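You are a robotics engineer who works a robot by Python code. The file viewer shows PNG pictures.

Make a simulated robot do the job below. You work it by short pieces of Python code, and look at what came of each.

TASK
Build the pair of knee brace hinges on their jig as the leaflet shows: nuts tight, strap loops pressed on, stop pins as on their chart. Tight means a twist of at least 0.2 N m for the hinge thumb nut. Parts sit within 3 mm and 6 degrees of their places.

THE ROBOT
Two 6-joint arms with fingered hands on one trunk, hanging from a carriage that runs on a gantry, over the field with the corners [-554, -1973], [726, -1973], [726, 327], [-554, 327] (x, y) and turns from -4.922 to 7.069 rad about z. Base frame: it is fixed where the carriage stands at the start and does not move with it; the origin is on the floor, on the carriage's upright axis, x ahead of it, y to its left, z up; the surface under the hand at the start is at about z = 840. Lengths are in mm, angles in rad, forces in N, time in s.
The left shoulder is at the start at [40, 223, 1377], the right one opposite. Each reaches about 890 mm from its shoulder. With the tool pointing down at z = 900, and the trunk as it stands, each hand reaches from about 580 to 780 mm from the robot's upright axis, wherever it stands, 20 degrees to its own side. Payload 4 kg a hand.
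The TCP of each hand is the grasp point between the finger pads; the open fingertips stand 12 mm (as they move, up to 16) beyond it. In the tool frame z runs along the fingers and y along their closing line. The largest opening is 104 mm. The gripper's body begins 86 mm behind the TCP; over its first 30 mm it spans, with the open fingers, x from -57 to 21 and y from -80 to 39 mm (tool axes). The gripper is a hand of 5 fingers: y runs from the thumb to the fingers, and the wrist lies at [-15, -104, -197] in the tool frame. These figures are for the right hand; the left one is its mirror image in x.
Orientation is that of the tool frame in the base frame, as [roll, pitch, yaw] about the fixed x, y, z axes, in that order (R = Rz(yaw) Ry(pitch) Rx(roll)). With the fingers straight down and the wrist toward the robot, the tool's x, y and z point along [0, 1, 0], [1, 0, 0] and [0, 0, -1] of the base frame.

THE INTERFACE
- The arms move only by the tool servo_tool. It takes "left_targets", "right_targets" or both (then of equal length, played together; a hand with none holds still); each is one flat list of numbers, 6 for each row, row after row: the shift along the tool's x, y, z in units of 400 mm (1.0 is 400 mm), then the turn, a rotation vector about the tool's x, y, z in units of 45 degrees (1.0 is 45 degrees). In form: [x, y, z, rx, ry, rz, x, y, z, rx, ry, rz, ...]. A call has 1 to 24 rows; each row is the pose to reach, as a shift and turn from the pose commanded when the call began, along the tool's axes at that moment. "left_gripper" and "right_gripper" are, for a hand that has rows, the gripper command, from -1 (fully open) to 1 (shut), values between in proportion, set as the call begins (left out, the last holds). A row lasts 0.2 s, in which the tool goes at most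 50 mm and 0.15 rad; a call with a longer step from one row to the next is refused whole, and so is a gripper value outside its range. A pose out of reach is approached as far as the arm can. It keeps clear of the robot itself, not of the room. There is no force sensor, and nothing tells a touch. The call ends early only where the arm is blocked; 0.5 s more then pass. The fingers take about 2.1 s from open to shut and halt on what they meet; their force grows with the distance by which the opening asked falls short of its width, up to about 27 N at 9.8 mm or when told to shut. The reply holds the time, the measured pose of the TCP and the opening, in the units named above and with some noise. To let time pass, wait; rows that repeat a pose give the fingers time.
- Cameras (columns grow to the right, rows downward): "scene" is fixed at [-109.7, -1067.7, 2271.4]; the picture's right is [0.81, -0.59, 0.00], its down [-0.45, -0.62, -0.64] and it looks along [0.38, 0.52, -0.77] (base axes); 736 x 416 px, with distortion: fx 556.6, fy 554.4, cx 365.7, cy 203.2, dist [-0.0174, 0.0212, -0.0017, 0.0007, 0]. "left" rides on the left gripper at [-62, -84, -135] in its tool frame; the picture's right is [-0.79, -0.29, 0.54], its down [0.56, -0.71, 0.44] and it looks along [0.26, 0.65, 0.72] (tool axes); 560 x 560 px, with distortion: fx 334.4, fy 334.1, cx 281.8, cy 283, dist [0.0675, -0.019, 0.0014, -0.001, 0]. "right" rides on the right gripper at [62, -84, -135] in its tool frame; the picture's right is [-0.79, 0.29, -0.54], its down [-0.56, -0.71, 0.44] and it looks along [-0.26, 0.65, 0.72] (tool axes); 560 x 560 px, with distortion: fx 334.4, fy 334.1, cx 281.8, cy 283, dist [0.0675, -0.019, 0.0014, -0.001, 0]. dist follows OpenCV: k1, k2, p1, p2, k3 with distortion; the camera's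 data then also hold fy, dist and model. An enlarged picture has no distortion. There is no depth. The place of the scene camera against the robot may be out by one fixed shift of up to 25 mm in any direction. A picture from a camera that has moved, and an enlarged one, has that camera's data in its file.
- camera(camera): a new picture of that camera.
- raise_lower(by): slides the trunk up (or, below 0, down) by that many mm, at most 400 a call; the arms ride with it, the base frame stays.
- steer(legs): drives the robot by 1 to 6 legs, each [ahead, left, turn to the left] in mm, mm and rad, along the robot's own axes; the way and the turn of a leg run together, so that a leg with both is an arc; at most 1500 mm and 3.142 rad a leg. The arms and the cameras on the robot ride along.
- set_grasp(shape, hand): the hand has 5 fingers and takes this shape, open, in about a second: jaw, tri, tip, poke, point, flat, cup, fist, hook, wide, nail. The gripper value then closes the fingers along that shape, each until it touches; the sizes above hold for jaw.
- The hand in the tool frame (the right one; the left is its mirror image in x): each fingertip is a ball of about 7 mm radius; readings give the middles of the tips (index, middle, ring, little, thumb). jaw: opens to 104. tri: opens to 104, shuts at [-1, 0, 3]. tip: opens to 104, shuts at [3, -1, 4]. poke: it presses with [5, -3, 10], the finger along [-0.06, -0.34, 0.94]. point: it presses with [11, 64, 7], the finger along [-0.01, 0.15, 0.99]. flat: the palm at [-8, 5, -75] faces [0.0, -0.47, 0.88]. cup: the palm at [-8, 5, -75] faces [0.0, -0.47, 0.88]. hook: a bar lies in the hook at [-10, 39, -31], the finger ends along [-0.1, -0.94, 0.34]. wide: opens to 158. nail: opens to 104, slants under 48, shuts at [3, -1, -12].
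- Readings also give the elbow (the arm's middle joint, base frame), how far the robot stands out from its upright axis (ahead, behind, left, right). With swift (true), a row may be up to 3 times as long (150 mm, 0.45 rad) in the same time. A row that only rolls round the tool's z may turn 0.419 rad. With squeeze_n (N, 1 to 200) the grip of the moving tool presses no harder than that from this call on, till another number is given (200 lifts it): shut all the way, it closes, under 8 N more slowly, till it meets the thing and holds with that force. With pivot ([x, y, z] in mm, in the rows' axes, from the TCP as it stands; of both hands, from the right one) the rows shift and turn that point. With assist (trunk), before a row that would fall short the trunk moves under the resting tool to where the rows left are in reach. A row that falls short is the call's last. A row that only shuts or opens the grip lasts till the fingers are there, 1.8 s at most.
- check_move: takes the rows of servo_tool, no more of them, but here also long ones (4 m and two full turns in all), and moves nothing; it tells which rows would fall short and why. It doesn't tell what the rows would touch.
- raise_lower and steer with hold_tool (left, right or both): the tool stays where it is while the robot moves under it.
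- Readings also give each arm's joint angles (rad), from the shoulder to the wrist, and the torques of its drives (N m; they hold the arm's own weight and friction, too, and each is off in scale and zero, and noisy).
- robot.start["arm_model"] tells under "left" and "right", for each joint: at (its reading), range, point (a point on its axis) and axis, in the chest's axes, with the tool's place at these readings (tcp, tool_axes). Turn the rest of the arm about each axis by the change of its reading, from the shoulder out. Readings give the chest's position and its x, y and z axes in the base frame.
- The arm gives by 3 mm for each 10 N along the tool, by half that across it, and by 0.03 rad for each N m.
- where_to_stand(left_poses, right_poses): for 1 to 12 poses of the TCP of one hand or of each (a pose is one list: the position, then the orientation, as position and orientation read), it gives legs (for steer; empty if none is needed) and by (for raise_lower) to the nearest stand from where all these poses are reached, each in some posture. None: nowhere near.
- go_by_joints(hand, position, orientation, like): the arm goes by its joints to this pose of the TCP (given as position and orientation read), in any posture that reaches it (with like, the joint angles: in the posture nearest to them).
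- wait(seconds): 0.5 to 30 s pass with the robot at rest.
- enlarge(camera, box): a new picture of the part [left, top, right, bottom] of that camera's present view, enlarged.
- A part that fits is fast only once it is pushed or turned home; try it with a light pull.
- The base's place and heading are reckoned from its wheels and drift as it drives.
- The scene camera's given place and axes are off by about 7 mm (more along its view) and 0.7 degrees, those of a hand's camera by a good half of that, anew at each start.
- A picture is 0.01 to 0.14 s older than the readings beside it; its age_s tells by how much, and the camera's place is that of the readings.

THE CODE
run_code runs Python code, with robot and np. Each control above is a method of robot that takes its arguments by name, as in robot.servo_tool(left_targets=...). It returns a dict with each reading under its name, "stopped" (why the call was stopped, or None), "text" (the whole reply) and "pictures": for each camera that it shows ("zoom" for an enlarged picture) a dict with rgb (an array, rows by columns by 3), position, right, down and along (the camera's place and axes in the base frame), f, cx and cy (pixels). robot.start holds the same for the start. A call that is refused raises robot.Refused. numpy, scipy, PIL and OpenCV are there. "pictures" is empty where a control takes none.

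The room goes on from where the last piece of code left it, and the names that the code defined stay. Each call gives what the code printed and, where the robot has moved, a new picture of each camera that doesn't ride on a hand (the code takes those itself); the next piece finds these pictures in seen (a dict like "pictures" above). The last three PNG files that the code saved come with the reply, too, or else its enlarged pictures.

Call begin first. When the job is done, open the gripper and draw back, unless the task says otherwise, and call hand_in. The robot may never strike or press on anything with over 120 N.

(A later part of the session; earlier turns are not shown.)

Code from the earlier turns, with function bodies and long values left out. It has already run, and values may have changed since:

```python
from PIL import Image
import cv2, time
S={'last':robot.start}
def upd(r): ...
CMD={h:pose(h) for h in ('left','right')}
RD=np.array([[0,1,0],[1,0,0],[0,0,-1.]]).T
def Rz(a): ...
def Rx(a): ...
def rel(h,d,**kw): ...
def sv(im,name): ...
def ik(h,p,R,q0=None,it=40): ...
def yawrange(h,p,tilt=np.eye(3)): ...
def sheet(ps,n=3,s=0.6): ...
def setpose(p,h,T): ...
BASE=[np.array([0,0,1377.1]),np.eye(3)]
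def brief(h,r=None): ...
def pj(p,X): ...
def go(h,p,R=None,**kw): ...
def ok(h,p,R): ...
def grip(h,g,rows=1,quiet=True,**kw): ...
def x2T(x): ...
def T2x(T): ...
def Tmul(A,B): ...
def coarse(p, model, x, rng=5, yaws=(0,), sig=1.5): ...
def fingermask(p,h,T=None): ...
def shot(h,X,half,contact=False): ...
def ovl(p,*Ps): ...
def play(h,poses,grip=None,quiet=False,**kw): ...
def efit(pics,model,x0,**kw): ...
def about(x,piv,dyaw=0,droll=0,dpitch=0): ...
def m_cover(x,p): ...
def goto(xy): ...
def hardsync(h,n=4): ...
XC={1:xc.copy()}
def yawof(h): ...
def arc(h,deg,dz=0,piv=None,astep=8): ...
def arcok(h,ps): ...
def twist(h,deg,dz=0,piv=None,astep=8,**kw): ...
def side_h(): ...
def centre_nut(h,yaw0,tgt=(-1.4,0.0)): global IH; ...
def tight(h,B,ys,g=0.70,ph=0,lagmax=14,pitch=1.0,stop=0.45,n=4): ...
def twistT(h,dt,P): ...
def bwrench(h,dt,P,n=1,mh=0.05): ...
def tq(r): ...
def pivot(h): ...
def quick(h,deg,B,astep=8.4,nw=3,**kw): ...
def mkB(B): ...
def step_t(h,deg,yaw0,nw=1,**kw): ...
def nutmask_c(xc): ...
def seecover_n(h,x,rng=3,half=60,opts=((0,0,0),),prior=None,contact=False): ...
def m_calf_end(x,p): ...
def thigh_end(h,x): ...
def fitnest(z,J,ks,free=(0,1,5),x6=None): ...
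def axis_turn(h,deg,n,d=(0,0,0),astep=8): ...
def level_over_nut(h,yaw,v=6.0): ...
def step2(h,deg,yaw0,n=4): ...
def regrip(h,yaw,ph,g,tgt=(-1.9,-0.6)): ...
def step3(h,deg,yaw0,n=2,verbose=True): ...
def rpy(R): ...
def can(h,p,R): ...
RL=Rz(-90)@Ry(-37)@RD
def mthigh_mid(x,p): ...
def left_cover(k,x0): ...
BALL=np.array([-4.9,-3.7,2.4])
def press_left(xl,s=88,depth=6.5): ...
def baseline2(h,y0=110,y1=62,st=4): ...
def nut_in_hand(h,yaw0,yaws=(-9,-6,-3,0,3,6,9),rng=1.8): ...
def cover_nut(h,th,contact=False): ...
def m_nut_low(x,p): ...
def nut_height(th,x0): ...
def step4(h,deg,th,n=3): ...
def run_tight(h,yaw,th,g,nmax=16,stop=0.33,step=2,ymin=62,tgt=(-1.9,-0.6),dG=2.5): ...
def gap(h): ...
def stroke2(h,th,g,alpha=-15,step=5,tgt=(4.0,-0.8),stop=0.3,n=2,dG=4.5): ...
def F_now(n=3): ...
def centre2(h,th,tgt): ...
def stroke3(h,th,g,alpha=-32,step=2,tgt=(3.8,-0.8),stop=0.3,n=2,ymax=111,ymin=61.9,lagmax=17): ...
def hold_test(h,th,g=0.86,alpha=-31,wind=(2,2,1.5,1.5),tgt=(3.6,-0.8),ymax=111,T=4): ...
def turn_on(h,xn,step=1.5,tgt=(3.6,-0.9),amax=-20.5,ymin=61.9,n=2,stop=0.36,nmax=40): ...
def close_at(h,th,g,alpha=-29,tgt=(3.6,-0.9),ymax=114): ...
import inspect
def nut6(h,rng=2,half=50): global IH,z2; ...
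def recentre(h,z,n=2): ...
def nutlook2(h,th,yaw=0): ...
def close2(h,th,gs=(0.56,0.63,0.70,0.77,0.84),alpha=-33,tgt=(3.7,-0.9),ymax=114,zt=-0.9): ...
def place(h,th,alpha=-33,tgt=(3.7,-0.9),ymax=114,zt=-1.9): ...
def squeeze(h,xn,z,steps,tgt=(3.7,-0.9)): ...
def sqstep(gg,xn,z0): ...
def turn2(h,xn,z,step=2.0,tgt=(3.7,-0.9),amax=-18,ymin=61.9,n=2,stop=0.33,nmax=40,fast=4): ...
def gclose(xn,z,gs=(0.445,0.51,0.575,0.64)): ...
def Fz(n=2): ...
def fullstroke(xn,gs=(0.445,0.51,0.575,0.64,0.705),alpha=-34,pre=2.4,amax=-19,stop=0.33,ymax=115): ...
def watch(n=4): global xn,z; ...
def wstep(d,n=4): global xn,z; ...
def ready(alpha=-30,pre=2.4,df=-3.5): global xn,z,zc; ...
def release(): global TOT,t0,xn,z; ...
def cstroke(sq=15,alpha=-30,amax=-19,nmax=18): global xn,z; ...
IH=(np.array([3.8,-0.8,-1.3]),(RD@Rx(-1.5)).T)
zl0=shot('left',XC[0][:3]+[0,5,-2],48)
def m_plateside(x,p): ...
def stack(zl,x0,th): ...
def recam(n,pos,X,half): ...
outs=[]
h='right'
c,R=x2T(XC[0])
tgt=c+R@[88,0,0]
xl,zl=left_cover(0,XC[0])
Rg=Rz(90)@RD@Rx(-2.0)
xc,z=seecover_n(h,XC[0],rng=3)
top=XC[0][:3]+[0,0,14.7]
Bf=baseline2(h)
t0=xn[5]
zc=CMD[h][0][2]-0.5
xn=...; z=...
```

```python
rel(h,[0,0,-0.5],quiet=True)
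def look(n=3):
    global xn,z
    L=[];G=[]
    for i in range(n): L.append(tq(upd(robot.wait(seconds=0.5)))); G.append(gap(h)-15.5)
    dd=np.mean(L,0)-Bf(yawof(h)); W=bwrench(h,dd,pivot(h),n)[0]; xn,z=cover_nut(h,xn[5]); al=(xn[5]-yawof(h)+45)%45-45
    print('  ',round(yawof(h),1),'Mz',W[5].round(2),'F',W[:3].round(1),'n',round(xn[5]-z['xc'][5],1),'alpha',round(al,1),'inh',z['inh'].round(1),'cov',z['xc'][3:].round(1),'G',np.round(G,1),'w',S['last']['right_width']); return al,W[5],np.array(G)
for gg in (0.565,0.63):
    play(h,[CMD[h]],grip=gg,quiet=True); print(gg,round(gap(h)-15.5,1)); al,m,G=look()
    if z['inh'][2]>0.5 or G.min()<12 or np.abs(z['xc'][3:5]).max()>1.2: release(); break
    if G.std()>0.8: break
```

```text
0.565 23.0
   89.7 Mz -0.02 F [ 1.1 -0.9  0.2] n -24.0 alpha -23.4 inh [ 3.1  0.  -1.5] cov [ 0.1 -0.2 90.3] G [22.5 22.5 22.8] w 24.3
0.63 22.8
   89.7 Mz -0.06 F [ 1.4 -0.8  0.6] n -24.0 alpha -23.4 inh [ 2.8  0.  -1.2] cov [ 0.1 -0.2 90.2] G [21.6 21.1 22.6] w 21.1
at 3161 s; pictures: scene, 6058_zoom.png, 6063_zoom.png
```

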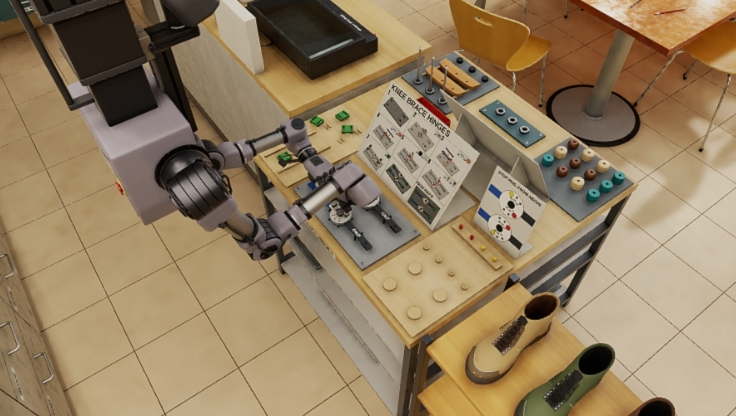

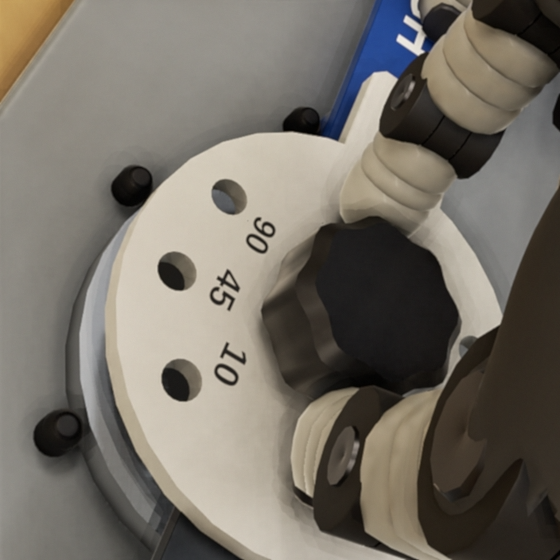

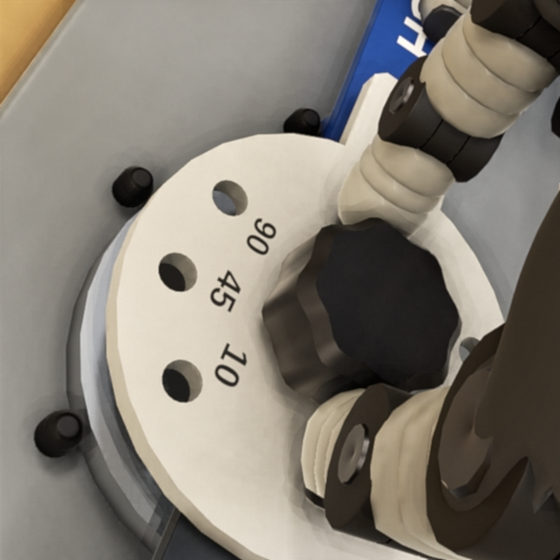

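```python
for gg in (0.70,0.77,0.86):
    play(h,[CMD[h]],grip=gg,quiet=True); print(gg,round(gap(h)-15.5,1)); al,m,G=look()
    if z['inh'][2]>0.5 or G.min()<12 or np.abs(z['xc'][3:5]).max()>1.2: release(); break
    if G.std()>1.0: break
sv(z['ov'],'a.png')
```

```text
0.7 22.3
   89.7 Mz -0.03 F [ 2.4 -0.1  0.4] n -23.6 alpha -23.1 inh [ 2.4  0.1 -1.5] cov [ 0.2 -0.2 90.2] G [20.9 19.3 21.6] w 17.6
0.77 -11.7
   89.7 Mz 0.0 F [-3.   4.6 -2.9] n -14.0 alpha -12.6 inh [6.3 2.3 0.5] cov [ 0.7 -1.3 91.1] G [-15.9 -15.3 -15.1] w 13.2
TOT 164.1 nut-cover -4.8 [ 441.2 -120.5  870.7    0.6    0.8   90.1]
at 3172 s; pictures: scene, a.png
```

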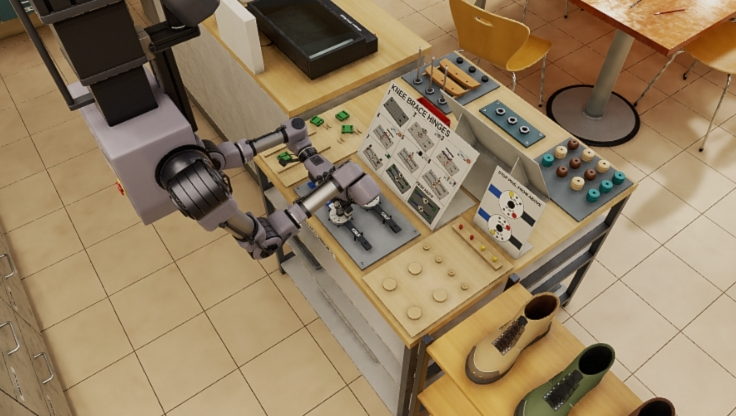

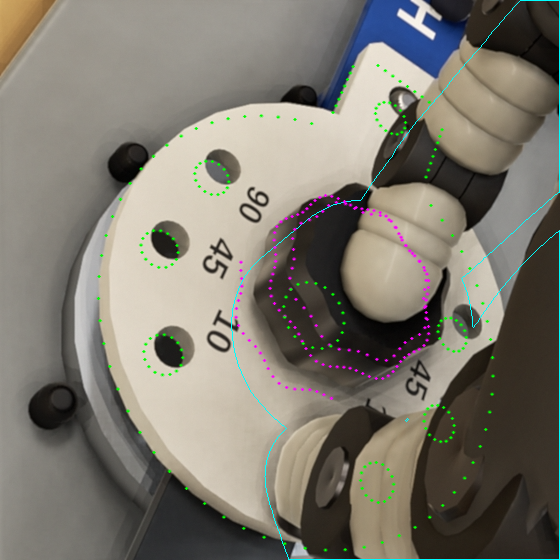

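```python
print(S['last']['right_fingertips'],S['last']['right_width']); brief(h)
rel(h,[0,0,14],step=4,quiet=True); grip(h,0.25); upd(robot.wait(seconds=0.5)); brief(h); brief('left'); print(S['last']['right_fingertips'])
xc,z=seecover_n(h,XC[0],rng=4); XC[0]=np.r_[xc[:3],0,0,xc[5]]
xn,z=cover_nut(h,70); print(xn.round(1),z['xc'].round(2),z['inh'].round(1),z['q'])
sv(z['ov'],'a.png')
```

```text
[[6.0, 3.5, -4.7], [-10.5, -3.9, -47.1], [-25.3, -6.4, -55.7], [-42.4, -9.8, -61.9], [0.4, -24.4, 2.7]] 27.5
right t 3172.4 cmd [ 447.7 -122.8  886.3] fk-cmd [-0.1 -3.9 -1.2] [-1.4 -0.2 -0.2] w 27.5  
right t 3175.7 cmd [ 447.7 -122.8  900.3] fk-cmd [-1.1 -2.2 -0.5] [-0.1 -0.1 -0.1] w 39.3  
left t 3175.7 cmd [448.8 -37.1 864.4] fk-cmd [1.3 0.6 2.6] [-0.2 -0.1 -0. ] w 0.0  
[[7.9, 26.8, 4.2], [-10.5, -3.9, -47.1], [-25.3, -6.4, -55.7], [-42.4, -9.8, -61.9], [-0.1, -27.3, 3.3]]
cover [ 444.01 -122.95  872.88    0.19   -0.2    90.96] q 0.98
[ 444.3 -122.2  887.     0.1   -0.1   77.2] [ 444.03 -123.05  873.04    0.14   -0.07   90.95] [ 3.5 -0.4 13.2] (np.float64(0.99), np.float64(0.9))
at 3176 s; pictures: scene, a.png
```

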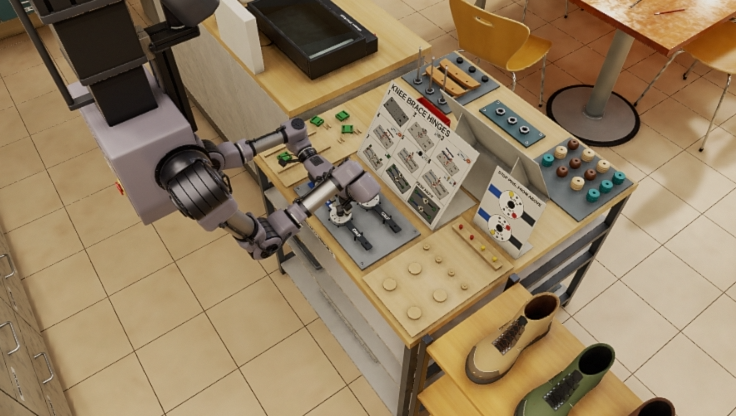

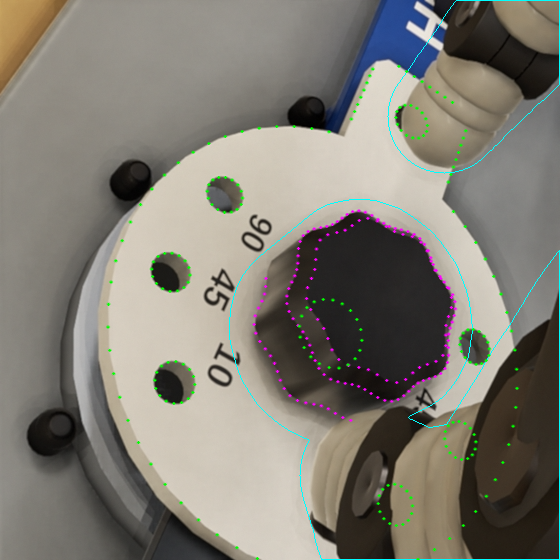

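```python
hardsync(h,3); grip(h,0.3)
Rg=Rz(90)@RD@Rx(-2.0); xc,z=seecover_n(h,XC[0],rng=3); XC[0]=np.r_[xc[:3],0,0,xc[5]]; top=XC[0][:3]+[0,0,14.7]
go(h,top+[0,0,0.5]-Rg@IH[0],Rg,step=5,quiet=True); upd(robot.wait(seconds=0.5))
Bf=baseline2(h); twist(h,90-yawof(h)); grip(h,0.37)
def calmclose(gs=(0.435,0.50,0.565,0.63),alpha=-33,zt=-1.3):
    global xn,z,zc,t0
    xn,z=place(h,xn[5],zt=zt,alpha=alpha,tgt=(3.3,-0.7),ymax=115); t0=xn[5]; zc=CMD[h][0][2]-0.5
    for gg in gs:
        play(h,[CMD[h]],grip=gg,quiet=True); print(gg,round(gap(h)-15.5,1),end=''); al,m,G=look()
        if z['inh'][2]>0.3 or G.min()<15 or np.abs(z['xc'][3:5]).max()>1.2: bail(); raise RuntimeError('bad')
def bail():
    grip(h,0.25); t=np.array(S['last'][h+'_fingertips'])
    if t[0,1]<22 or t[4,1]>-22: rel(h,[0,0,14],step=4,quiet=True); print('lifted')
def qstep(d):
    global xn,z
    r=play(h,arc(h,d,0,None,8.4),quiet=True); W=bwrench(h,tq(r)-Bf(yawof(h)),pivot(h),1)[0]; print('now Mz',W[5].round(2),'G',round(gap(h)-15.5,1),end=''); return look(2)
calmclose()
for i in range(5):
    al,m,G=qstep(-4)
    if z['inh'][2]>0.3 or G.min()<15 or al>-19: break
```

```text
cover [ 444.09 -125.07  872.71    0.04   -0.15   90.82] q 0.97
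baseline residual [0.094 0.076 0.098 0.105 0.007 0.012 0.008 0.003]
centred [ 3.3 -0.6 -1.3] nut 77.1 yaw 110.2 (np.float64(0.98), np.float64(0.89))
0.435 23.4   110.2 Mz -0.02 F [-0.   0.1  0. ] n -13.4 alpha -33.2 inh [ 3.8 -1.4 -1.3] cov [ 0.2  0.3 90.5] G [28.6 28.6 28.6] w 27.7
0.5 25.5   110.2 Mz -0.02 F [-0.1 -0.   0. ] n -13.5 alpha -33.4 inh [ 3.7 -1.  -1.5] cov [ 0.2  0.2 90.3] G [25.5 25.5 25.5] w 25.3
0.565 23.9   110.2 Mz -0.02 F [-0.4 -0.6  0.4] n -13.4 alpha -33.3 inh [ 3.2 -0.4 -1.4] cov [ 0.2  0.2 90.3] G [23.9 23.9 23.9] w 22.1
0.63 21.1   110.2 Mz -0.03 F [ 0.9 -0.4 -0.1] n -13.5 alpha -33.3 inh [ 2.8 -0.2 -1.6] cov [ 0.2  0.2 90.3] G [21.1 21.1 21.1] w 20.4
now Mz -0.08 G 23.4   106.2 Mz -0.01 F [ 0.4 -1.8  0.8] n -13.5 alpha -29.4 inh [ 2.4  0.5 -1.2] cov [-0.1  0.3 90.3] G [23.4 21.6] w 20.4
now Mz -0.04 G 22.9   102.2 Mz -0.05 F [0.1 0.4 0.7] n -13.4 alpha -25.5 inh [ 2.6 -0.3 -1.2] cov [-0.   0.2 90.2] G [21.3 21.3] w 20.4
now Mz -0.06 G 23.1   98.2 Mz -0.06 F [ 1.2 -1.3  0.7] n -13.3 alpha -21.2 inh [ 2.6 -0.1 -1.1] cov [-0.   0.1 90.4] G [22.6 22.6] w 20.5
now Mz -0.29 G 16.1   94.2 Mz -0.08 F [  3.9   2.3 -16.6] n -23.3 alpha -26.2 inh [ 6.9 -0.9  0.5] cov [ 2.4 -0.2 91.3] G [4.  8.1] w 16.8
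at 3247 s; pictures: scene, 6231_zoom.png, 6235_zoom.png, 6239_zoom.png
```

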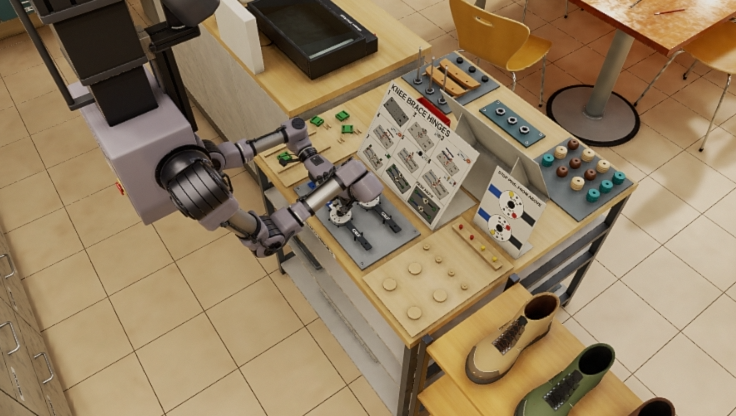

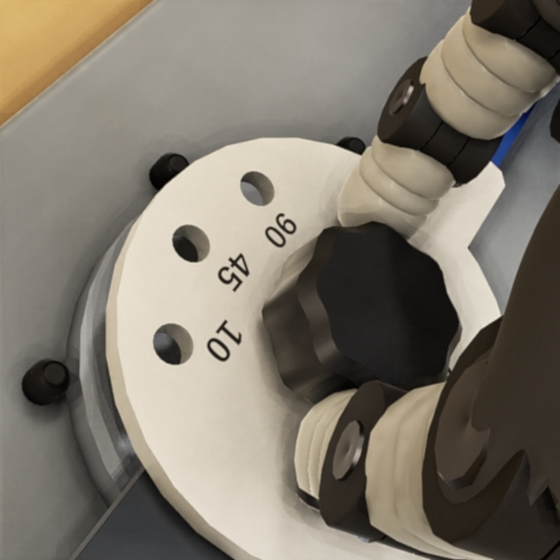

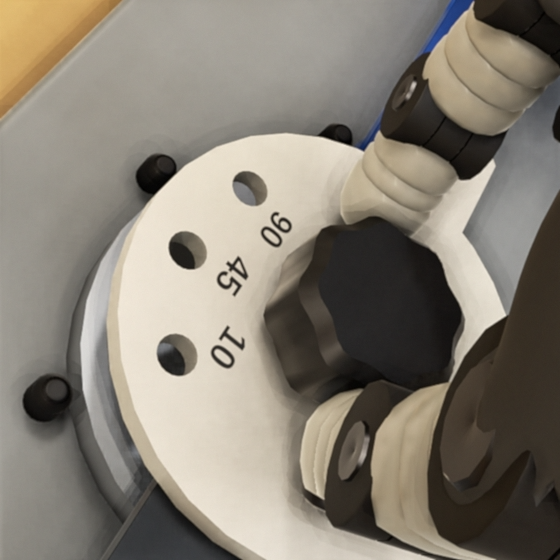

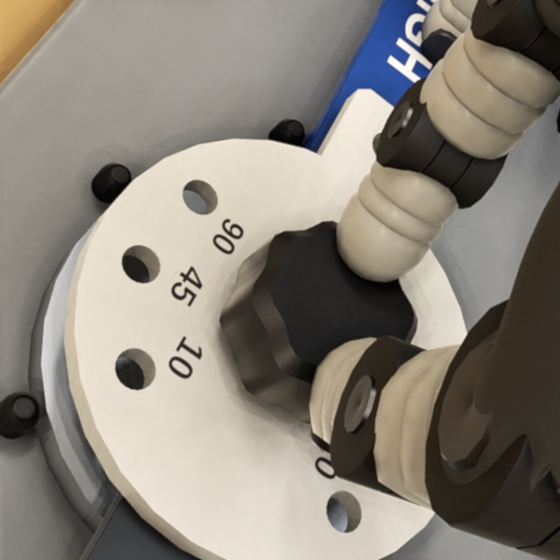

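```python
bail(); rel(h,[0,0,14],step=5,quiet=True); upd(robot.wait(seconds=0.5))
xc,z=seecover_n(h,XC[0],rng=4); XC[0]=np.r_[xc[:3],0,0,xc[5]]
xn,z=cover_nut(h,70); print(xn.round(1),z['xc'].round(2),z['inh'].round(1),z['q'])
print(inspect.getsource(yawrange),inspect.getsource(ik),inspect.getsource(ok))
print([ (j['range']) for j in robot.start['arm_model']['right']['joints']] if 'joints' in robot.start['arm_model']['right'] else robot.start['arm_model']['right'])
sv(z['ov'],'a.png')
```

```text
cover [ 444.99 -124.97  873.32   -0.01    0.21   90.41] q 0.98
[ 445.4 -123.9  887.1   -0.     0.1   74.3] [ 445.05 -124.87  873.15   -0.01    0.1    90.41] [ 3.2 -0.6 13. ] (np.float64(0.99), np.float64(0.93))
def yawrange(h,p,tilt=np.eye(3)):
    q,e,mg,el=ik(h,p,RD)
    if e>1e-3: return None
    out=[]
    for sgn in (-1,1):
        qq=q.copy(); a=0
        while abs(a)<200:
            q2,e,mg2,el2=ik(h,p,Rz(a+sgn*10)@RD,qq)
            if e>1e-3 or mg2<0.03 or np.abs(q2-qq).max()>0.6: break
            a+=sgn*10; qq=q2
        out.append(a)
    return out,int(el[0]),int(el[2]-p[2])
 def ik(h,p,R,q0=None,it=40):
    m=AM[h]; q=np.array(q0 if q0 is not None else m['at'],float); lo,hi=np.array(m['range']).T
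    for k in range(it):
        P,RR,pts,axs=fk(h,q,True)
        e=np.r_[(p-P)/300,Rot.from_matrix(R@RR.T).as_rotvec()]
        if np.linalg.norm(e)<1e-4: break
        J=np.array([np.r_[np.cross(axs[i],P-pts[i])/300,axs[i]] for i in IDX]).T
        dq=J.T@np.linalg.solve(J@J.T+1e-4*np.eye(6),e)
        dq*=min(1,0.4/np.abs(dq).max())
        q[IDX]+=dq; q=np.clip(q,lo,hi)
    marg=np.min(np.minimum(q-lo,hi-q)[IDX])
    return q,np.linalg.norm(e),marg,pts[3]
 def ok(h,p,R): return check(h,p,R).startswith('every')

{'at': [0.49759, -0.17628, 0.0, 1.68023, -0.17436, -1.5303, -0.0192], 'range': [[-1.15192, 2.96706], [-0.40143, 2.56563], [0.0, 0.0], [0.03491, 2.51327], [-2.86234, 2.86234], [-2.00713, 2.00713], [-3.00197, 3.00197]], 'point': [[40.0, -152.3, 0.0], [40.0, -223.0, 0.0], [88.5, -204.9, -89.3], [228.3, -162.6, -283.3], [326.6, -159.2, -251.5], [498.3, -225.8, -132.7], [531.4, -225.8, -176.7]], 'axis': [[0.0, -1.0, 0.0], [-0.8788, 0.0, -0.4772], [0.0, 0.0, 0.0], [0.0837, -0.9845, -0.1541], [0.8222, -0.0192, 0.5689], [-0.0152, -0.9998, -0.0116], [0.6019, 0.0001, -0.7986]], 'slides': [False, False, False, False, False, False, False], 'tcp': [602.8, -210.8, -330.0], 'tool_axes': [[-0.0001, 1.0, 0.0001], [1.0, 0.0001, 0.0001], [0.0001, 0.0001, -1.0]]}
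at 3251 s; pictures: scene, a.png
```

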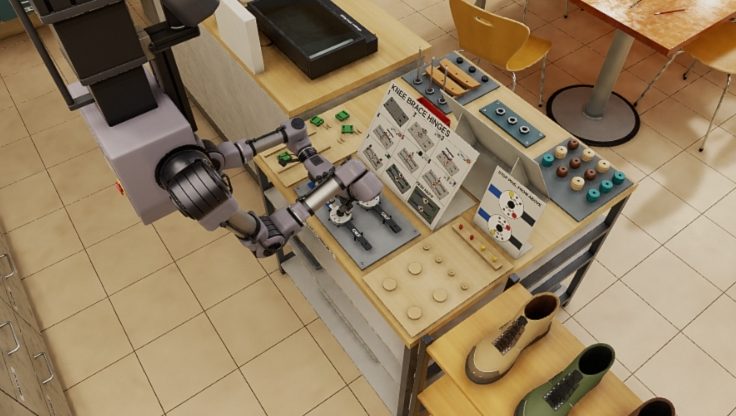

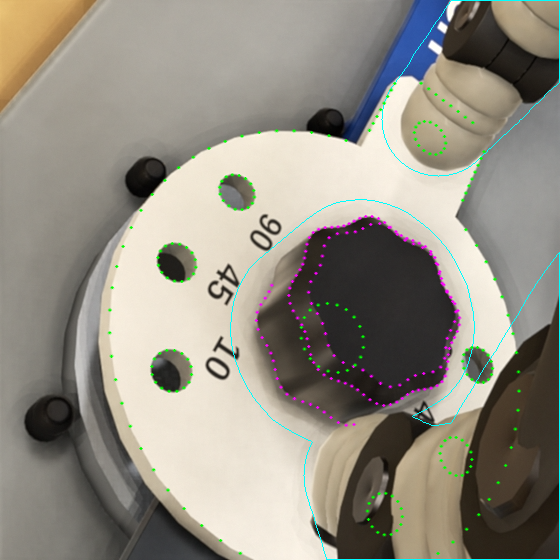

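```python
rel(h,[0,0,10],step=5,quiet=True)
def nh(th,n=4,verbose=True):
    global xl
    out=[]
    for i in range(n):
        zl=shot('left',xl[:3]+[0,5+i*0.3,5],40+i,contact=True); zq=dict(zl); zq['mask']=zl['mask'].copy()
        for P in nutmask_c(xl): cv2.fillConvexPoly(zq['mask'],cv2.convexHull(pj(zl,P).astype(np.int32)),0)
        xc=efit([zq],m_cover,coarse(zq,m_cover,xl,rng=4),search=(2,1,0.6,0.4),prior=[5,5,3,1,1,2],verbose=False)
        x1=T2x(Tmul(x2T(xc),(np.array([0,0,14.8]),np.eye(3)))); x1=np.r_[about(x1,np.zeros(3),th-x1[5],0,0),14.8]
        x1=efit([zl],m_nut_low,x1,free=[0,2,5,6],search=(1,0.6,0.3),thr=2.0,verbose=False); q=S['q']
        xp=xc.copy(); xp[2]-=14.4; xp=efit([zl],m_plateside,xp,free=[0,2,5],search=(1.2,0.6,0.3),thr=2.0,prior=[0.3,1,3,1,1,1],verbose=False)
        out.append([x1[2]-xc[2],x1[2]-x1[6]-xc[2],xc[2]-xp[2],x1[2]-xp[2],x1[5]-xc[5],q])
    out=np.array(out); print('top-cover, bottom, cover-plate, top-plate, n, q:',out.mean(0).round(3),'sd',out.std(0).round(3)); return ovl(zl,m_nut_low(x1,zl)[0],m_cover(xc,zl)[0],m_plateside(xp,zl)[0])
sv(nh(xn[5],6),'a.png')
# elbow places for candidate stands
c0=np.array([0,0,1377.1])
def elb(hh,p,R,q0): 
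    q,e,mg,el=ik(hh,np.array(p)-c0,R,q0); return q,e,mg,el+c0
for relp in [(456,-112),(500,-130),(500,-170),(520,-200),(540,-200),(540,-240),(500,-240)]:
    q=np.array(S['last']['right_joint angles']); s=''
    for ps in (115,90,62,40,20,0,-20):
        R=Rz(ps)@RD@Rx(-2); q,e,mg,el=elb('right',np.r_[relp,887.4]-R@IH[0],R,q); s+=f' {ps}:{el[:2].round(0).astype(int).tolist()}'+('!' if e>1e-3 else '')
    ql,e,mg,el=elb('left',np.r_[relp[0]+5,relp[1]+87,865],RL,S['last']['left_joint angles'])
    print(relp,s,'| L',el[:2].round(0),round(e,4),round(mg,2))
```

```text
top-cover, bottom, cover-plate, top-plate, n, q: [ 14.743   0.077  14.553  29.296 -16.519   0.967] sd [0.007 0.008 0.018 0.015 0.493 0.009]
(456, -112)  115:[202, -169] 90:[159, -177] 62:[109, -160] 40:[76, -125] 20:[54, -88]! 0:[42, -88]! -20:[39, -88]! | L [170. 177.] 0.0 0.27
(500, -130)  115:[246, -188] 90:[202, -198] 62:[151, -186] 40:[117, -156] 20:[95, -119] 0:[83, -88]! -20:[82, -88]! | L [226. 172.] 0.0 0.25
(500, -170)  115:[248, -216] 90:[202, -231] 62:[151, -224] 40:[117, -197] 20:[95, -159] 0:[84, -120] -20:[83, -92] | L [231. 149.] 0.0 0.19
(520, -200)  115:[271, -235] 90:[223, -253] 62:[170, -251] 40:[135, -229] 20:[114, -193] 0:[103, -155] -20:[102, -124] | L [280. 140.] 0.0 0.16
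(540, -200)  115:[296, -234] 90:[244, -250] 62:[190, -249] 40:[155, -228] 20:[133, -195] 0:[121, -159] -20:[121, -130] | L [336. 149.] 0.0688 0.17
(540, -240)  115:[301, -257] 90:[247, -277] 62:[191, -282] 40:[155, -265] 20:[132, -234] 0:[122, -197] -20:[122, -164] | L [330. 131.] 0.1016 0.11
(500, -240)  115:[252, -263] 90:[204, -286] 62:[150, -291] 40:[114, -271] 20:[93, -236] 0:[83, -193] -20:[85, -157] | L [254. 115.] 0.0 0.08
at 3252 s; pictures: scene, a.png
```

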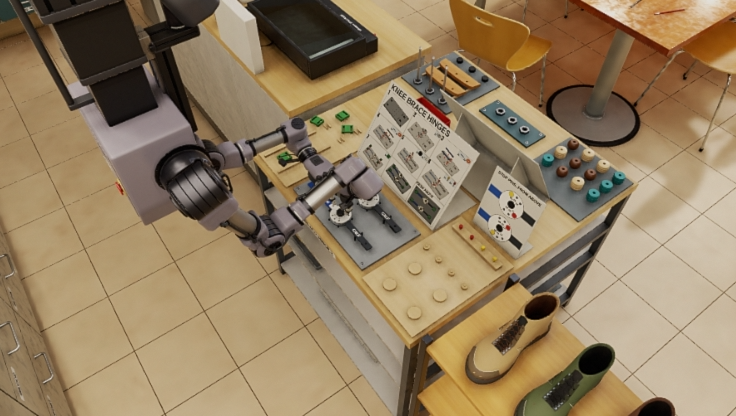

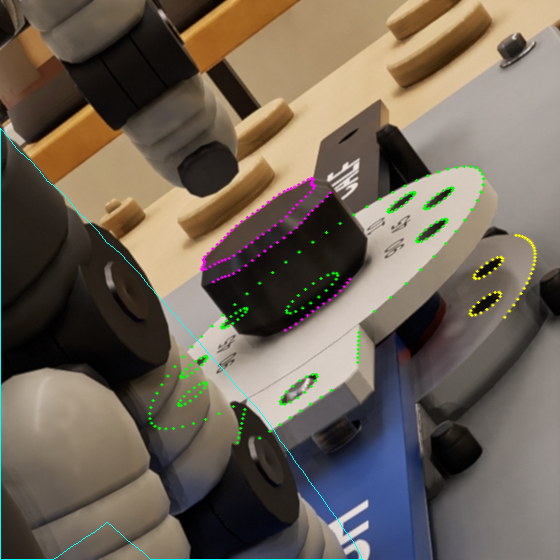

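```python
rel('left',[0,0,7],quiet=True,step=1.5); rel('left',[0,0,40],step=12,quiet=True); rel(h,[0,0,25],step=12,quiet=True)
pr=CMD[h][0].copy(); pl=CMD['left'][0].copy()
tgtb=np.array([XC[0][0]-497,XC[0][1]+218]); d=tgtb-BASE[0][:2]
print(can(h,pr-np.r_[d,0],CMD[h][1]),'|',can('left',pl-np.r_[d,0],RL))
go(h,pr-np.r_[d,0],quiet=True); go('left',pl-np.r_[d,0],RL,quiet=True)
goto(tgtb); hardsync(h,4); hardsync('left',3)
go(h,CMD[h][0],Rz(90)@RD@Rx(-2.0),quiet=True); go('left',CMD['left'][0],RL,quiet=True); upd(robot.wait(seconds=0.5))
xc,z=seecover_n(h,XC[0],rng=5); XC[0]=np.r_[xc[:3],0,0,xc[5]]
c,R=x2T(XC[0]); tgt=c+R@[88,0,0]; tgt[2]=893
go('left',tgt-RL@BALL,RL,step=12,quiet=True); upd(robot.wait(seconds=0.5))
xl,zl=left_cover(0,XC[0]); print(can('left',CMD['left'][0]-[0,0,35],RL))
sv(np.hstack([z['ov'],zl['ov']]),'a.png')
```

```text
every row is in reach | left hand would fall short: row 1, 2, 3 (row 1: the arm would meet the robot's body; short by 19.0 mm and 0.0 rad; another posture of the arm reaches the last pose; with assist the robot looks for a place from which the rows are in reach)
Traceback (most recent call last):
  File "code323", line 5, in <module>
    go(h,pr-np.r_[d,0],quiet=True); go('left',pl-np.r_[d,0],RL,quiet=True)
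                                    ~~^^^^^^^^^^^^^^^^^^^^^^^^^^^^^^^^^^^^
  File "code17", line 56, in go
    if not tx.startswith('every'): raise RuntimeError(tx[:420])
                                   ^^^^^^^^^^^^^^^^^^^^^^^^^^^^
RuntimeError: left hand would fall short: row 1, 2, 3 (row 1: the arm would meet the robot's body; short by 19.0 mm and 0.0 rad; another posture of the arm reaches the last pose; with assist the robot looks for a place from which the rows are in reach)
left fingertips at the last pose, as now bent (base frame): [[487.0, -145.0, 910.0], [502.0, -111.0, 947.0], [518.0, -104.0, 952.0], [534.0, -97.0, 956.0], [486.0, -116.0, 943.0]]
at 3258 s; pictures: scene
```

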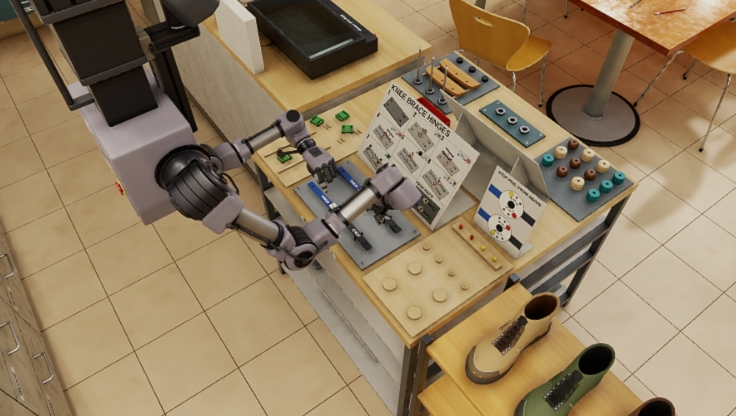

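```python
tgtb=np.array([XC[0][0]-497,XC[0][1]+160]); d=tgtb-BASE[0][:2]
pl2=pl+[0,28,0]
print(can('left',pl2-np.r_[d,0],RL))
go(h,pr-np.r_[d,0],quiet=True); go('left',pl2-np.r_[d,0],RL,quiet=True)
goto(tgtb); hardsync(h,4); hardsync('left',3)
go(h,CMD[h][0],Rz(90)@RD@Rx(-2.0),quiet=True); go('left',CMD['left'][0],RL,quiet=True); upd(robot.wait(seconds=0.5))
xc,z=seecover_n(h,XC[0],rng=5); XC[0]=np.r_[xc[:3],0,0,xc[5]]
c,R=x2T(XC[0]); tgt=c+R@[113,0,0]; tgt[2]=893
go('left',tgt-RL@BALL,RL,step=12,quiet=True); upd(robot.wait(seconds=0.5))
xl,zl=left_cover(0,XC[0]); print(can('left',CMD['left'][0]-[0,0,35],RL))
for dg in (25,-55,-65,-75): print(dg,arcok(h,arc(h,dg,-45,None,8))[:60])
sv(np.hstack([z['ov'],zl['ov']]),'a.png')
```

```text
every row is in reach
base [ -50.4   35.1 1377.1] 0.14
cover [ 444.77 -124.03  873.19    0.05   -0.12   90.48] q 0.99
fit [ 444.27 -122.6   871.61    0.08    0.23   90.23] n 138 good 1.0 med 0.043
every row is in reach
25 every row is in reach
right fingertips at the last pose, as 
-55 every row is in reach
right fingertips at the last pose, as 
-65 every row is in reach
right fingertips at the last pose, as 
-75 right hand would fall short: row 10 (row 10: the arm would m
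at 3267 s; pictures: scene, a.png
```

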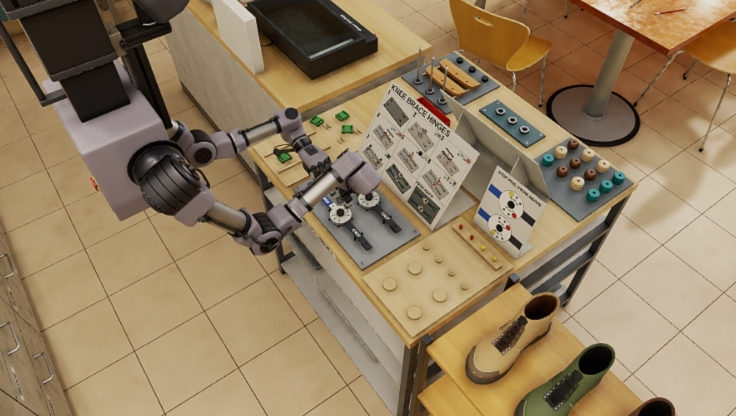

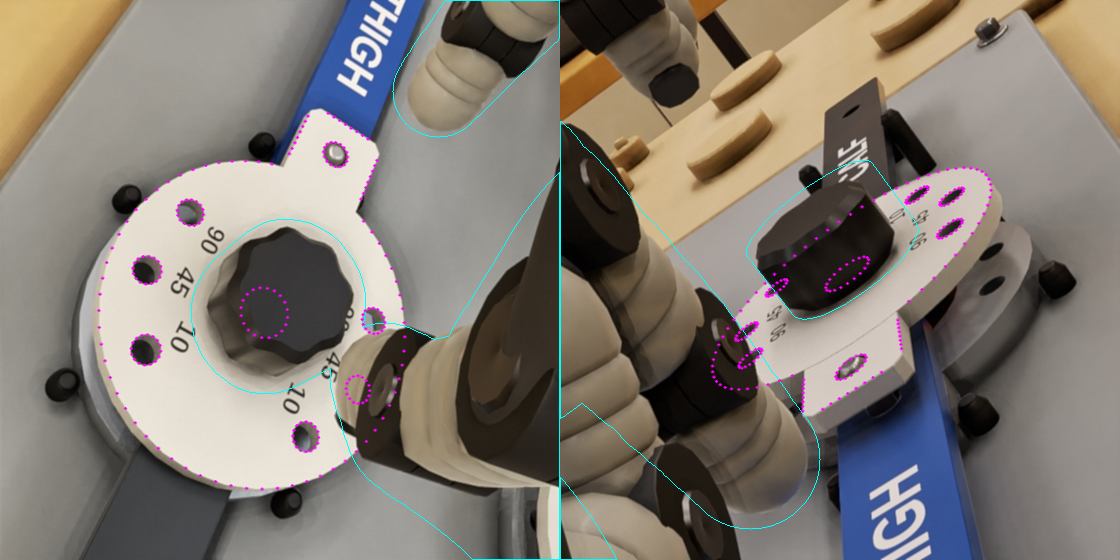

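```python
press_left(xl,s=113); rel('left',[0,0,-1.3],step=1.3)
Rg=Rz(90)@RD@Rx(-2.0); top=XC[0][:3]+[0,0,14.7]; grip(h,0.3,squeeze_n=200)
go(h,top+[0,0,15]-Rg@IH[0],Rg,step=12,quiet=True); upd(robot.wait(seconds=0.5))
xc,z=seecover_n(h,XC[0],rng=3); XC[0]=np.r_[xc[:3],0,0,xc[5]]; top=XC[0][:3]+[0,0,14.7]
go(h,top+[0,0,1]-Rg@IH[0],Rg,step=6); upd(robot.wait(seconds=0.5))
xn,z=centre2(h,74.3,(3.6,-0.9))
Bf=baseline2(h,y0=110,y1=26,st=6); twist(h,90-yawof(h)); sv(z['ov'],'a.png')
```

```text
left t 3269.0 cmd [448.7 -11.1 877.7] fk-cmd [ 0.1 -0.6 -0. ] [ 0.1  0.1 -0. ] w 0.0  
left t 3270.5 cmd [448.7 -11.1 873.7] fk-cmd [ 0.5 -0.9 -0.1] [ 0.   0.  -0.1] w 0.0  
left t 3271.8 cmd [448.7 -11.1 871.2] fk-cmd [ 0.4 -0.1  0. ] [ 0.1  0.  -0. ] w 0.0  
left t 3272.9 cmd [448.7 -11.1 868.7] fk-cmd [ 1.1 -0.2  1.8] [-0.  -0.  -0.1] w 0.0  
left t 3274.2 cmd [448.7 -11.1 866.7] fk-cmd [ 0.8 -1.   3.3] [-0.2  0.1 -0.1] w 0.0  
left t 3275.3 cmd [448.7 -11.1 865.2] fk-cmd [1.4 0.1 3.6] [-0.1  0.  -0.1] w 0.0  
left t 3276.5 cmd [448.7 -11.1 863.7] fk-cmd [ 0.7 -0.4  4.7] [-0.2  0.1 -0.1] w 0.0  
left t 3277.1 cmd [448.7 -11.1 862.4] fk-cmd [1.5 0.  5.2] [-0.3  0.2 -0.1] w 0.0  
cover [ 445.07 -125.44  872.59    0.     -0.33   90.4 ] q 0.95
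right t 3282.4 cmd [ 448.9 -124.6  887. ] fk-cmd [-1.9 -0.8 -0.8] [-0.2  0.2 -0.2] w 36.7  
centred [ 3.8 -0.9  0.2] nut 74.3 (np.float64(0.99), np.float64(0.89))
baseline residual [0.075 0.127 0.086 0.069 0.013 0.01  0.012 0.002]
at 3329 s; pictures: scene, a.png
```

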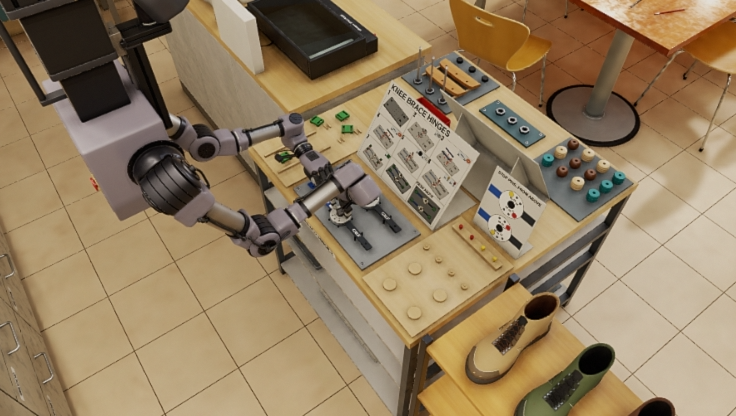

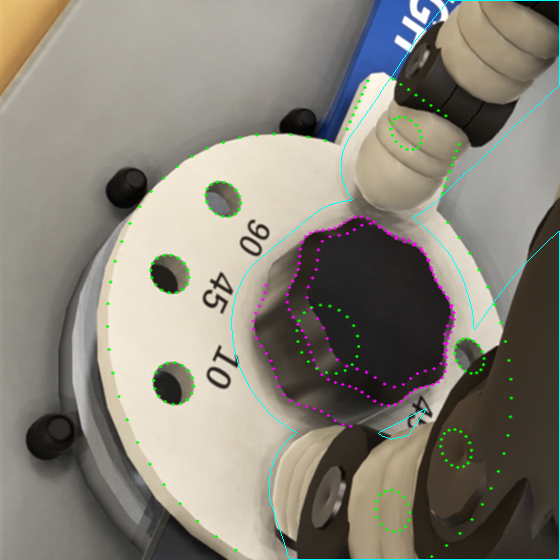

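```python
grip(h,0.37); t0=xn[5]
ready(alpha=-29,pre=2.4,df=-3.0)
for gg,s in [(0.45,8),(0.8,8),(None,10),(None,12),(None,14)]:
    play(h,[CMD[h]],grip=gg,quiet=True,squeeze_n=s); print(gg,s,end=''); al,m,G=look(2)
    if z['inh'][2]>-0.3 or G.min()<11: bail(); raise RuntimeError('bad')
def run(nmax,step=3,xt=2.8,amax=-21.5,gain=0.5,stop=0.3):
    Ms=[]
    for i in range(nmax):
        al=(xn[5]-yawof(h)+45)%45-45
        st=step if al<-26.5 else 1.5
        if yawof(h)-st<25.5: print('range'); break
        play(h,arc(h,-st,0,None,8.4),quiet=True); al,m,G=look(2); Ms.append(m)
        if z['inh'][2]>-0.3 or G.min()<10 or np.abs(z['xc'][3:5]).max()>1.2: print('ABORT'); bail(); break
        if al>amax or np.mean(Ms[-3:])<-stop: print('limit'); break
        e=z['inh'][0]-xt
        if abs(e)>0.6: dd=CMD[h][1]@[gain*e,0,0]; dd[2]=0; rel(h,dd,quiet=True)
    return Ms
Ms=run(10); sv(z['ov'],'a.png')
```

```text
centred [ 3.6 -1.1 -1.9] nut 74.3 yaw 103.3 (np.float64(0.99), np.float64(0.9))
down 2.4 [ 4.9 -0.8 -2.7] F -0.6 -3.7 [ 0.1  0.1 90.3]
0.45 8   103.3 Mz 0.02 F [ 0.2  0.2 -4.6] n -15.9 alpha -29.0 inh [ 5.  -1.  -2.4] cov [ 0.1  0.2 90.3] G [25.6 25.6] w 28.0
0.8 8   103.3 Mz -0.06 F [ 4.5  1.8 -7.1] n -16.8 alpha -30.2 inh [ 2.4 -0.4 -2.4] cov [ 0.2  0.2 89.9] G [13.8 13.8] w 14.4
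None 10   103.3 Mz -0.06 F [ 5.5  2.7 -8.5] n -16.4 alpha -29.6 inh [ 2.5 -0.8 -2.5] cov [ 0.4  0.1 90.1] G [12.9 12.6] w 14.0
None 12   103.3 Mz -0.03 F [ 3.5  1.1 -2.6] n -16.5 alpha -29.6 inh [ 2.3 -1.2 -2.9] cov [ 0.1  0.3 90.3] G [12.6 12.6] w 14.4
None 14   103.3 Mz -0.04 F [ 2.9  1.4 -3. ] n -16.4 alpha -29.4 inh [ 2.5 -0.8 -2.2] cov [ 0.3  0.2 90.3] G [10.5 13.8] w 11.6
Traceback (most recent call last):
  File "code326", line 5, in <module>
    if z['inh'][2]>-0.3 or G.min()<11: bail(); raise RuntimeError('bad')
                                               ^^^^^^^^^^^^^^^^^^^^^^^^^
RuntimeError: bad
at 3356 s; pictures: scene, 6456_zoom.png, 6460_zoom.png, 6464_zoom.png
```

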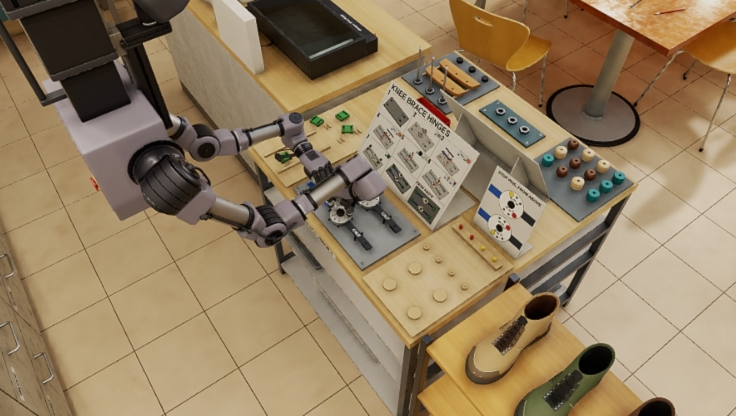

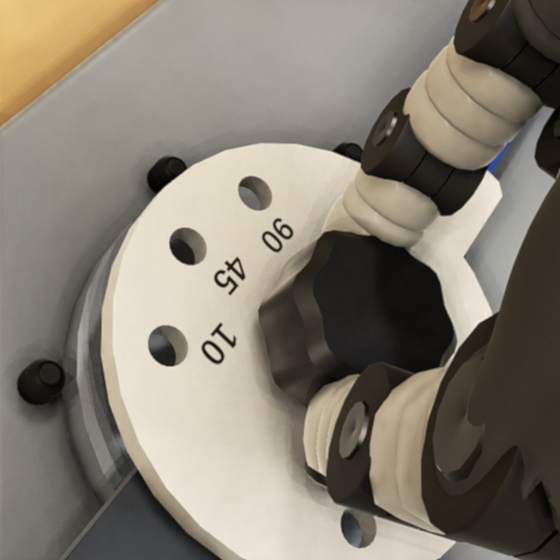

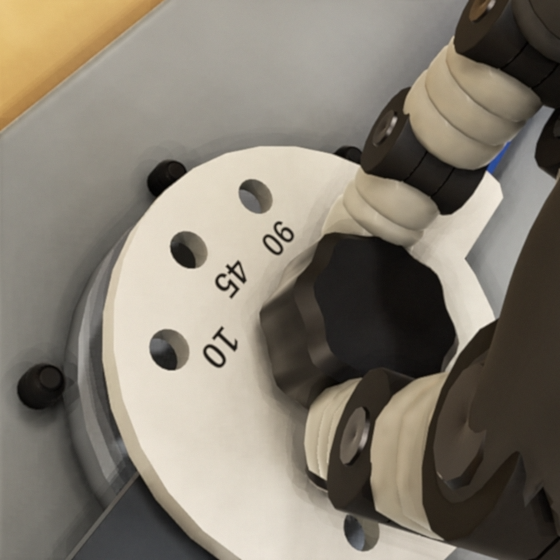

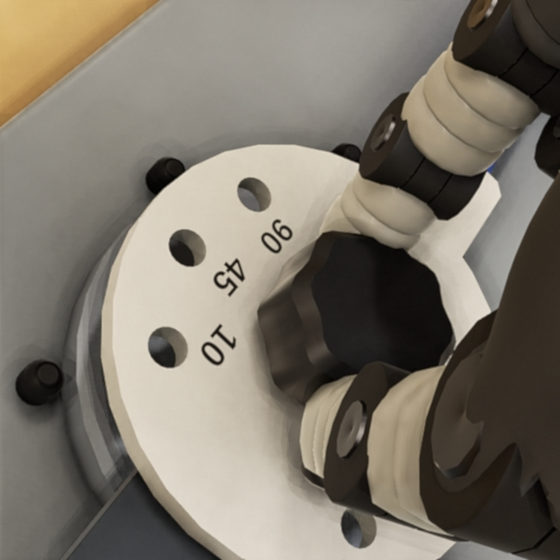

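```python
rel(h,[0,0,zc-CMD[h][0][2]+0.5],quiet=True); grip(h,0.37,squeeze_n=200); xn,z=cover_nut(h,xn[5]); print(xn[5]-z['xc'][5],z['inh'].round(1))
ready(alpha=-29,pre=2.0,df=-2.5)
for gg,s in [(0.45,8),(0.8,8),(None,10)]:
    play(h,[CMD[h]],grip=gg,quiet=True,squeeze_n=s); print(gg,s,end=''); al,m,G=look(2)
    if z['inh'][2]>-0.3 or G.min()<10: bail(); raise RuntimeError('bad')
def run(nmax,step=3,xt=2.8,amax=-21.5,gain=0.5,stop=0.3):
    Ms=[]
    for i in range(nmax):
        al=(xn[5]-yawof(h)+45)%45-45
        st=step if al<-26.5 else 1.5
        if yawof(h)-st<25.5: print('range'); break
        play(h,arc(h,-st,0,None,8.4),quiet=True); al,m,G=look(2); Ms.append(m)
        if z['inh'][2]>-0.3 or G.min()<9.5 or np.abs(z['xc'][3:5]).max()>1.2: print('ABORT'); bail(); break
        if al>amax or np.mean(Ms[-3:])<-stop: print('limit'); break
        e=z['inh'][0]-xt
        if abs(e)>0.6: dd=CMD[h][1]@[gain*e,0,0]; dd[2]=0; rel(h,dd,quiet=True)
    return Ms
Ms=run(12); sv(z['ov'],'a.png')
```

```text
-19.213655299100665 [ 4.1 -1.8 -1. ]
centred [ 3.6 -0.4 -1.5] nut 71.8 yaw 100.8 (np.float64(0.99), np.float64(0.89))
down 2.8 [ 4.4 -0.3 -2.2] F -1.9 -6.0 [ 0.2 -0.1 90.9]
0.45 8   100.8 Mz 0.01 F [ 0.   1.5 -6. ] n -19.1 alpha -29.0 inh [ 4.6 -0.5 -2.4] cov [ 0.2  0.1 90.9] G [28.5 27.3] w 29.5
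0.8 8   100.8 Mz -0.07 F [ 3.7  0.6 -6.3] n -19.3 alpha -29.8 inh [ 2.8 -0.8 -3.3] cov [ 0.6  0.3 90.3] G [13.9 11.8] w 13.0
None 10   100.8 Mz -0.05 F [ 3.8  1.2 -5.3] n -19.9 alpha -30.8 inh [ 2.8 -0.9 -2.9] cov [ 0.1  0.2 90. ] G [13.5 14.8] w 14.1
   97.8 Mz -0.07 F [ 5.2  0.1 -6.6] n -20.3 alpha -28.0 inh [ 1.9 -0.6 -2.4] cov [ 0.2 -0.  90.1] G [12.9 19.1] w 15.3
   94.8 Mz -0.07 F [ 6.4 -1.  -5.5] n -21.3 alpha -26.4 inh [ 1.8 -1.2 -3.5] cov [-0.1  0.1 89.7] G [13.2 12.7] w 13.8
   93.3 Mz -0.09 F [ 7.3 -0.9 -6.9] n -22.9 alpha -26.6 inh [ 2.6 -0.6 -3.6] cov [-0.1  0.1 89.6] G [12.7 12.3] w 14.3
   90.3 Mz -0.07 F [ 7.1  0.2 -6.2] n -25.7 alpha -26.5 inh [ 1.5 -1.  -3. ] cov [-0.2  0.1 89.5] G [16.6 10.6] w 10.6
   87.3 Mz -0.15 F [ 8.8 -0.7 -6.5] n -26.4 alpha -23.8 inh [ 1.5 -0.7 -3.2] cov [-0.1  0.  90. ] G [15.1 13.5] w 9.8
   85.8 Mz -0.13 F [11.5 -0.6 -9.2] n -26.6 alpha -22.4 inh [ 1.2 -1.1 -3. ] cov [-0.4  0.  90. ] G [15.  14.6] w 9.4
   84.3 Mz -0.09 F [11.2  0.2 -7.5] n -26.8 alpha -20.8 inh [ 2.6 -0.7 -3.4] cov [ 0.   0.1 90.4] G [12.7 13.7] w 10.9
limit
at 3410 s; pictures: scene, a.png
```

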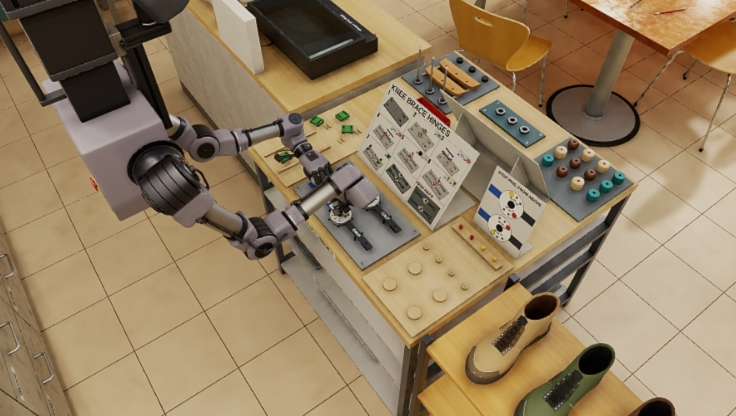

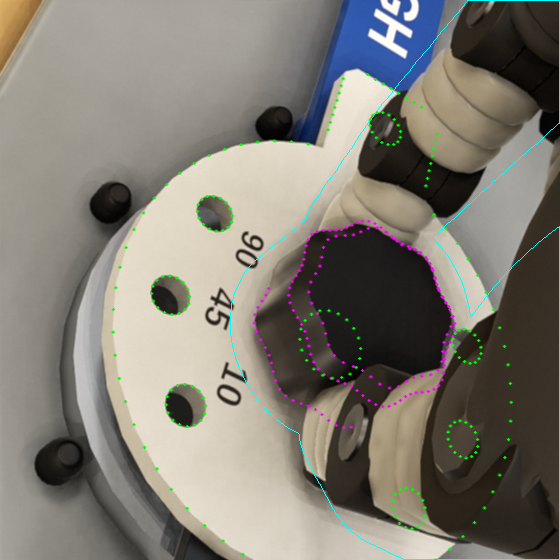

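```python
def phases():
    t=np.array(S['last'][h+'_fingertips']); c=z['inh']; a=(xn[5]-yawof(h))%45
    pi_=np.degrees(np.arctan2(t[0,0]-c[0],t[0,1]-c[1]))-a; pt=np.degrees(np.arctan2(c[0]-t[4,0],c[1]-t[4,1]))-a
    print('      tips',t[0],t[4],'phase idx',round(pi_,1),'thumb',round(pt,1))
phases()
for i in range(5):
    dd=CMD[h][1]@[0.8,0,0]; dd[2]=0; rel(h,dd,quiet=True); al,m,G=look(3); phases()
    if z['inh'][2]>-0.3 or G.min()<9.5 or np.abs(z['xc'][3:5]).max()>1.2: print('ABORT'); bail(); break
sv(z['ov'],'a.png')
```

```text
tips [ 6.9 14.6  5.2] [ -3.2 -14.6   3. ] phase idx -8.6 thumb -1.5
   84.3 Mz -0.3 F [ 11.2   0.  -11.1] n -26.2 alpha -20.5 inh [ 1.6 -0.3 -2.1] cov [-0.2 -0.1 90.1] G [18.8 17.9 18.9] w 10.9
      tips [ 7.8 17.4  6.1] [ -2.9 -17.    4.4] phase idx -5.2 thumb -9.5
   84.3 Mz -0.18 F [ 12.6  -0.4 -10.9] n -26.0 alpha -20.4 inh [ 0.9 -0.9 -3.2] cov [-0.3  0.1 89.9] G [18.9 16.1 13. ] w 11.2
      tips [ 6.7 13.8  6. ] [ -3.9 -14.7   2.4] phase idx -3.2 thumb -5.3
   84.3 Mz -0.06 F [11.7 -0.5 -9.6] n -26.7 alpha -21.0 inh [ 0.7 -1.  -3. ] cov [-0.3  0.1 90. ] G [13.6 14.7 14.8] w 11.1
      tips [ 7.1 14.5  4.7] [ -3.6 -15.8   3.2] phase idx -1.6 thumb -7.8
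   84.3 Mz -0.07 F [ 7.6 -0.1 -7.3] n -26.9 alpha -21.3 inh [ 0.2 -1.  -2.7] cov [-0.2  0.1 89.9] G [14.3 14.2 18. ] w 8.5
      tips [ 7.7 15.9  6.2] [ -5.6 -17.6   4.2] phase idx 0.3 thumb -4.5
   84.3 Mz -0.12 F [ 7.4 -0.2 -7.6] n -26.5 alpha -20.9 inh [-0.4 -1.1 -3.2] cov [-0.2  0.  90. ] G [14.2 15.5 12.9] w 12.0
      tips [ 6.9 14.2  5.2] [ -4.5 -14.2   3.1] phase idx 1.3 thumb -6.6
at 3431 s; pictures: scene, a.png
```

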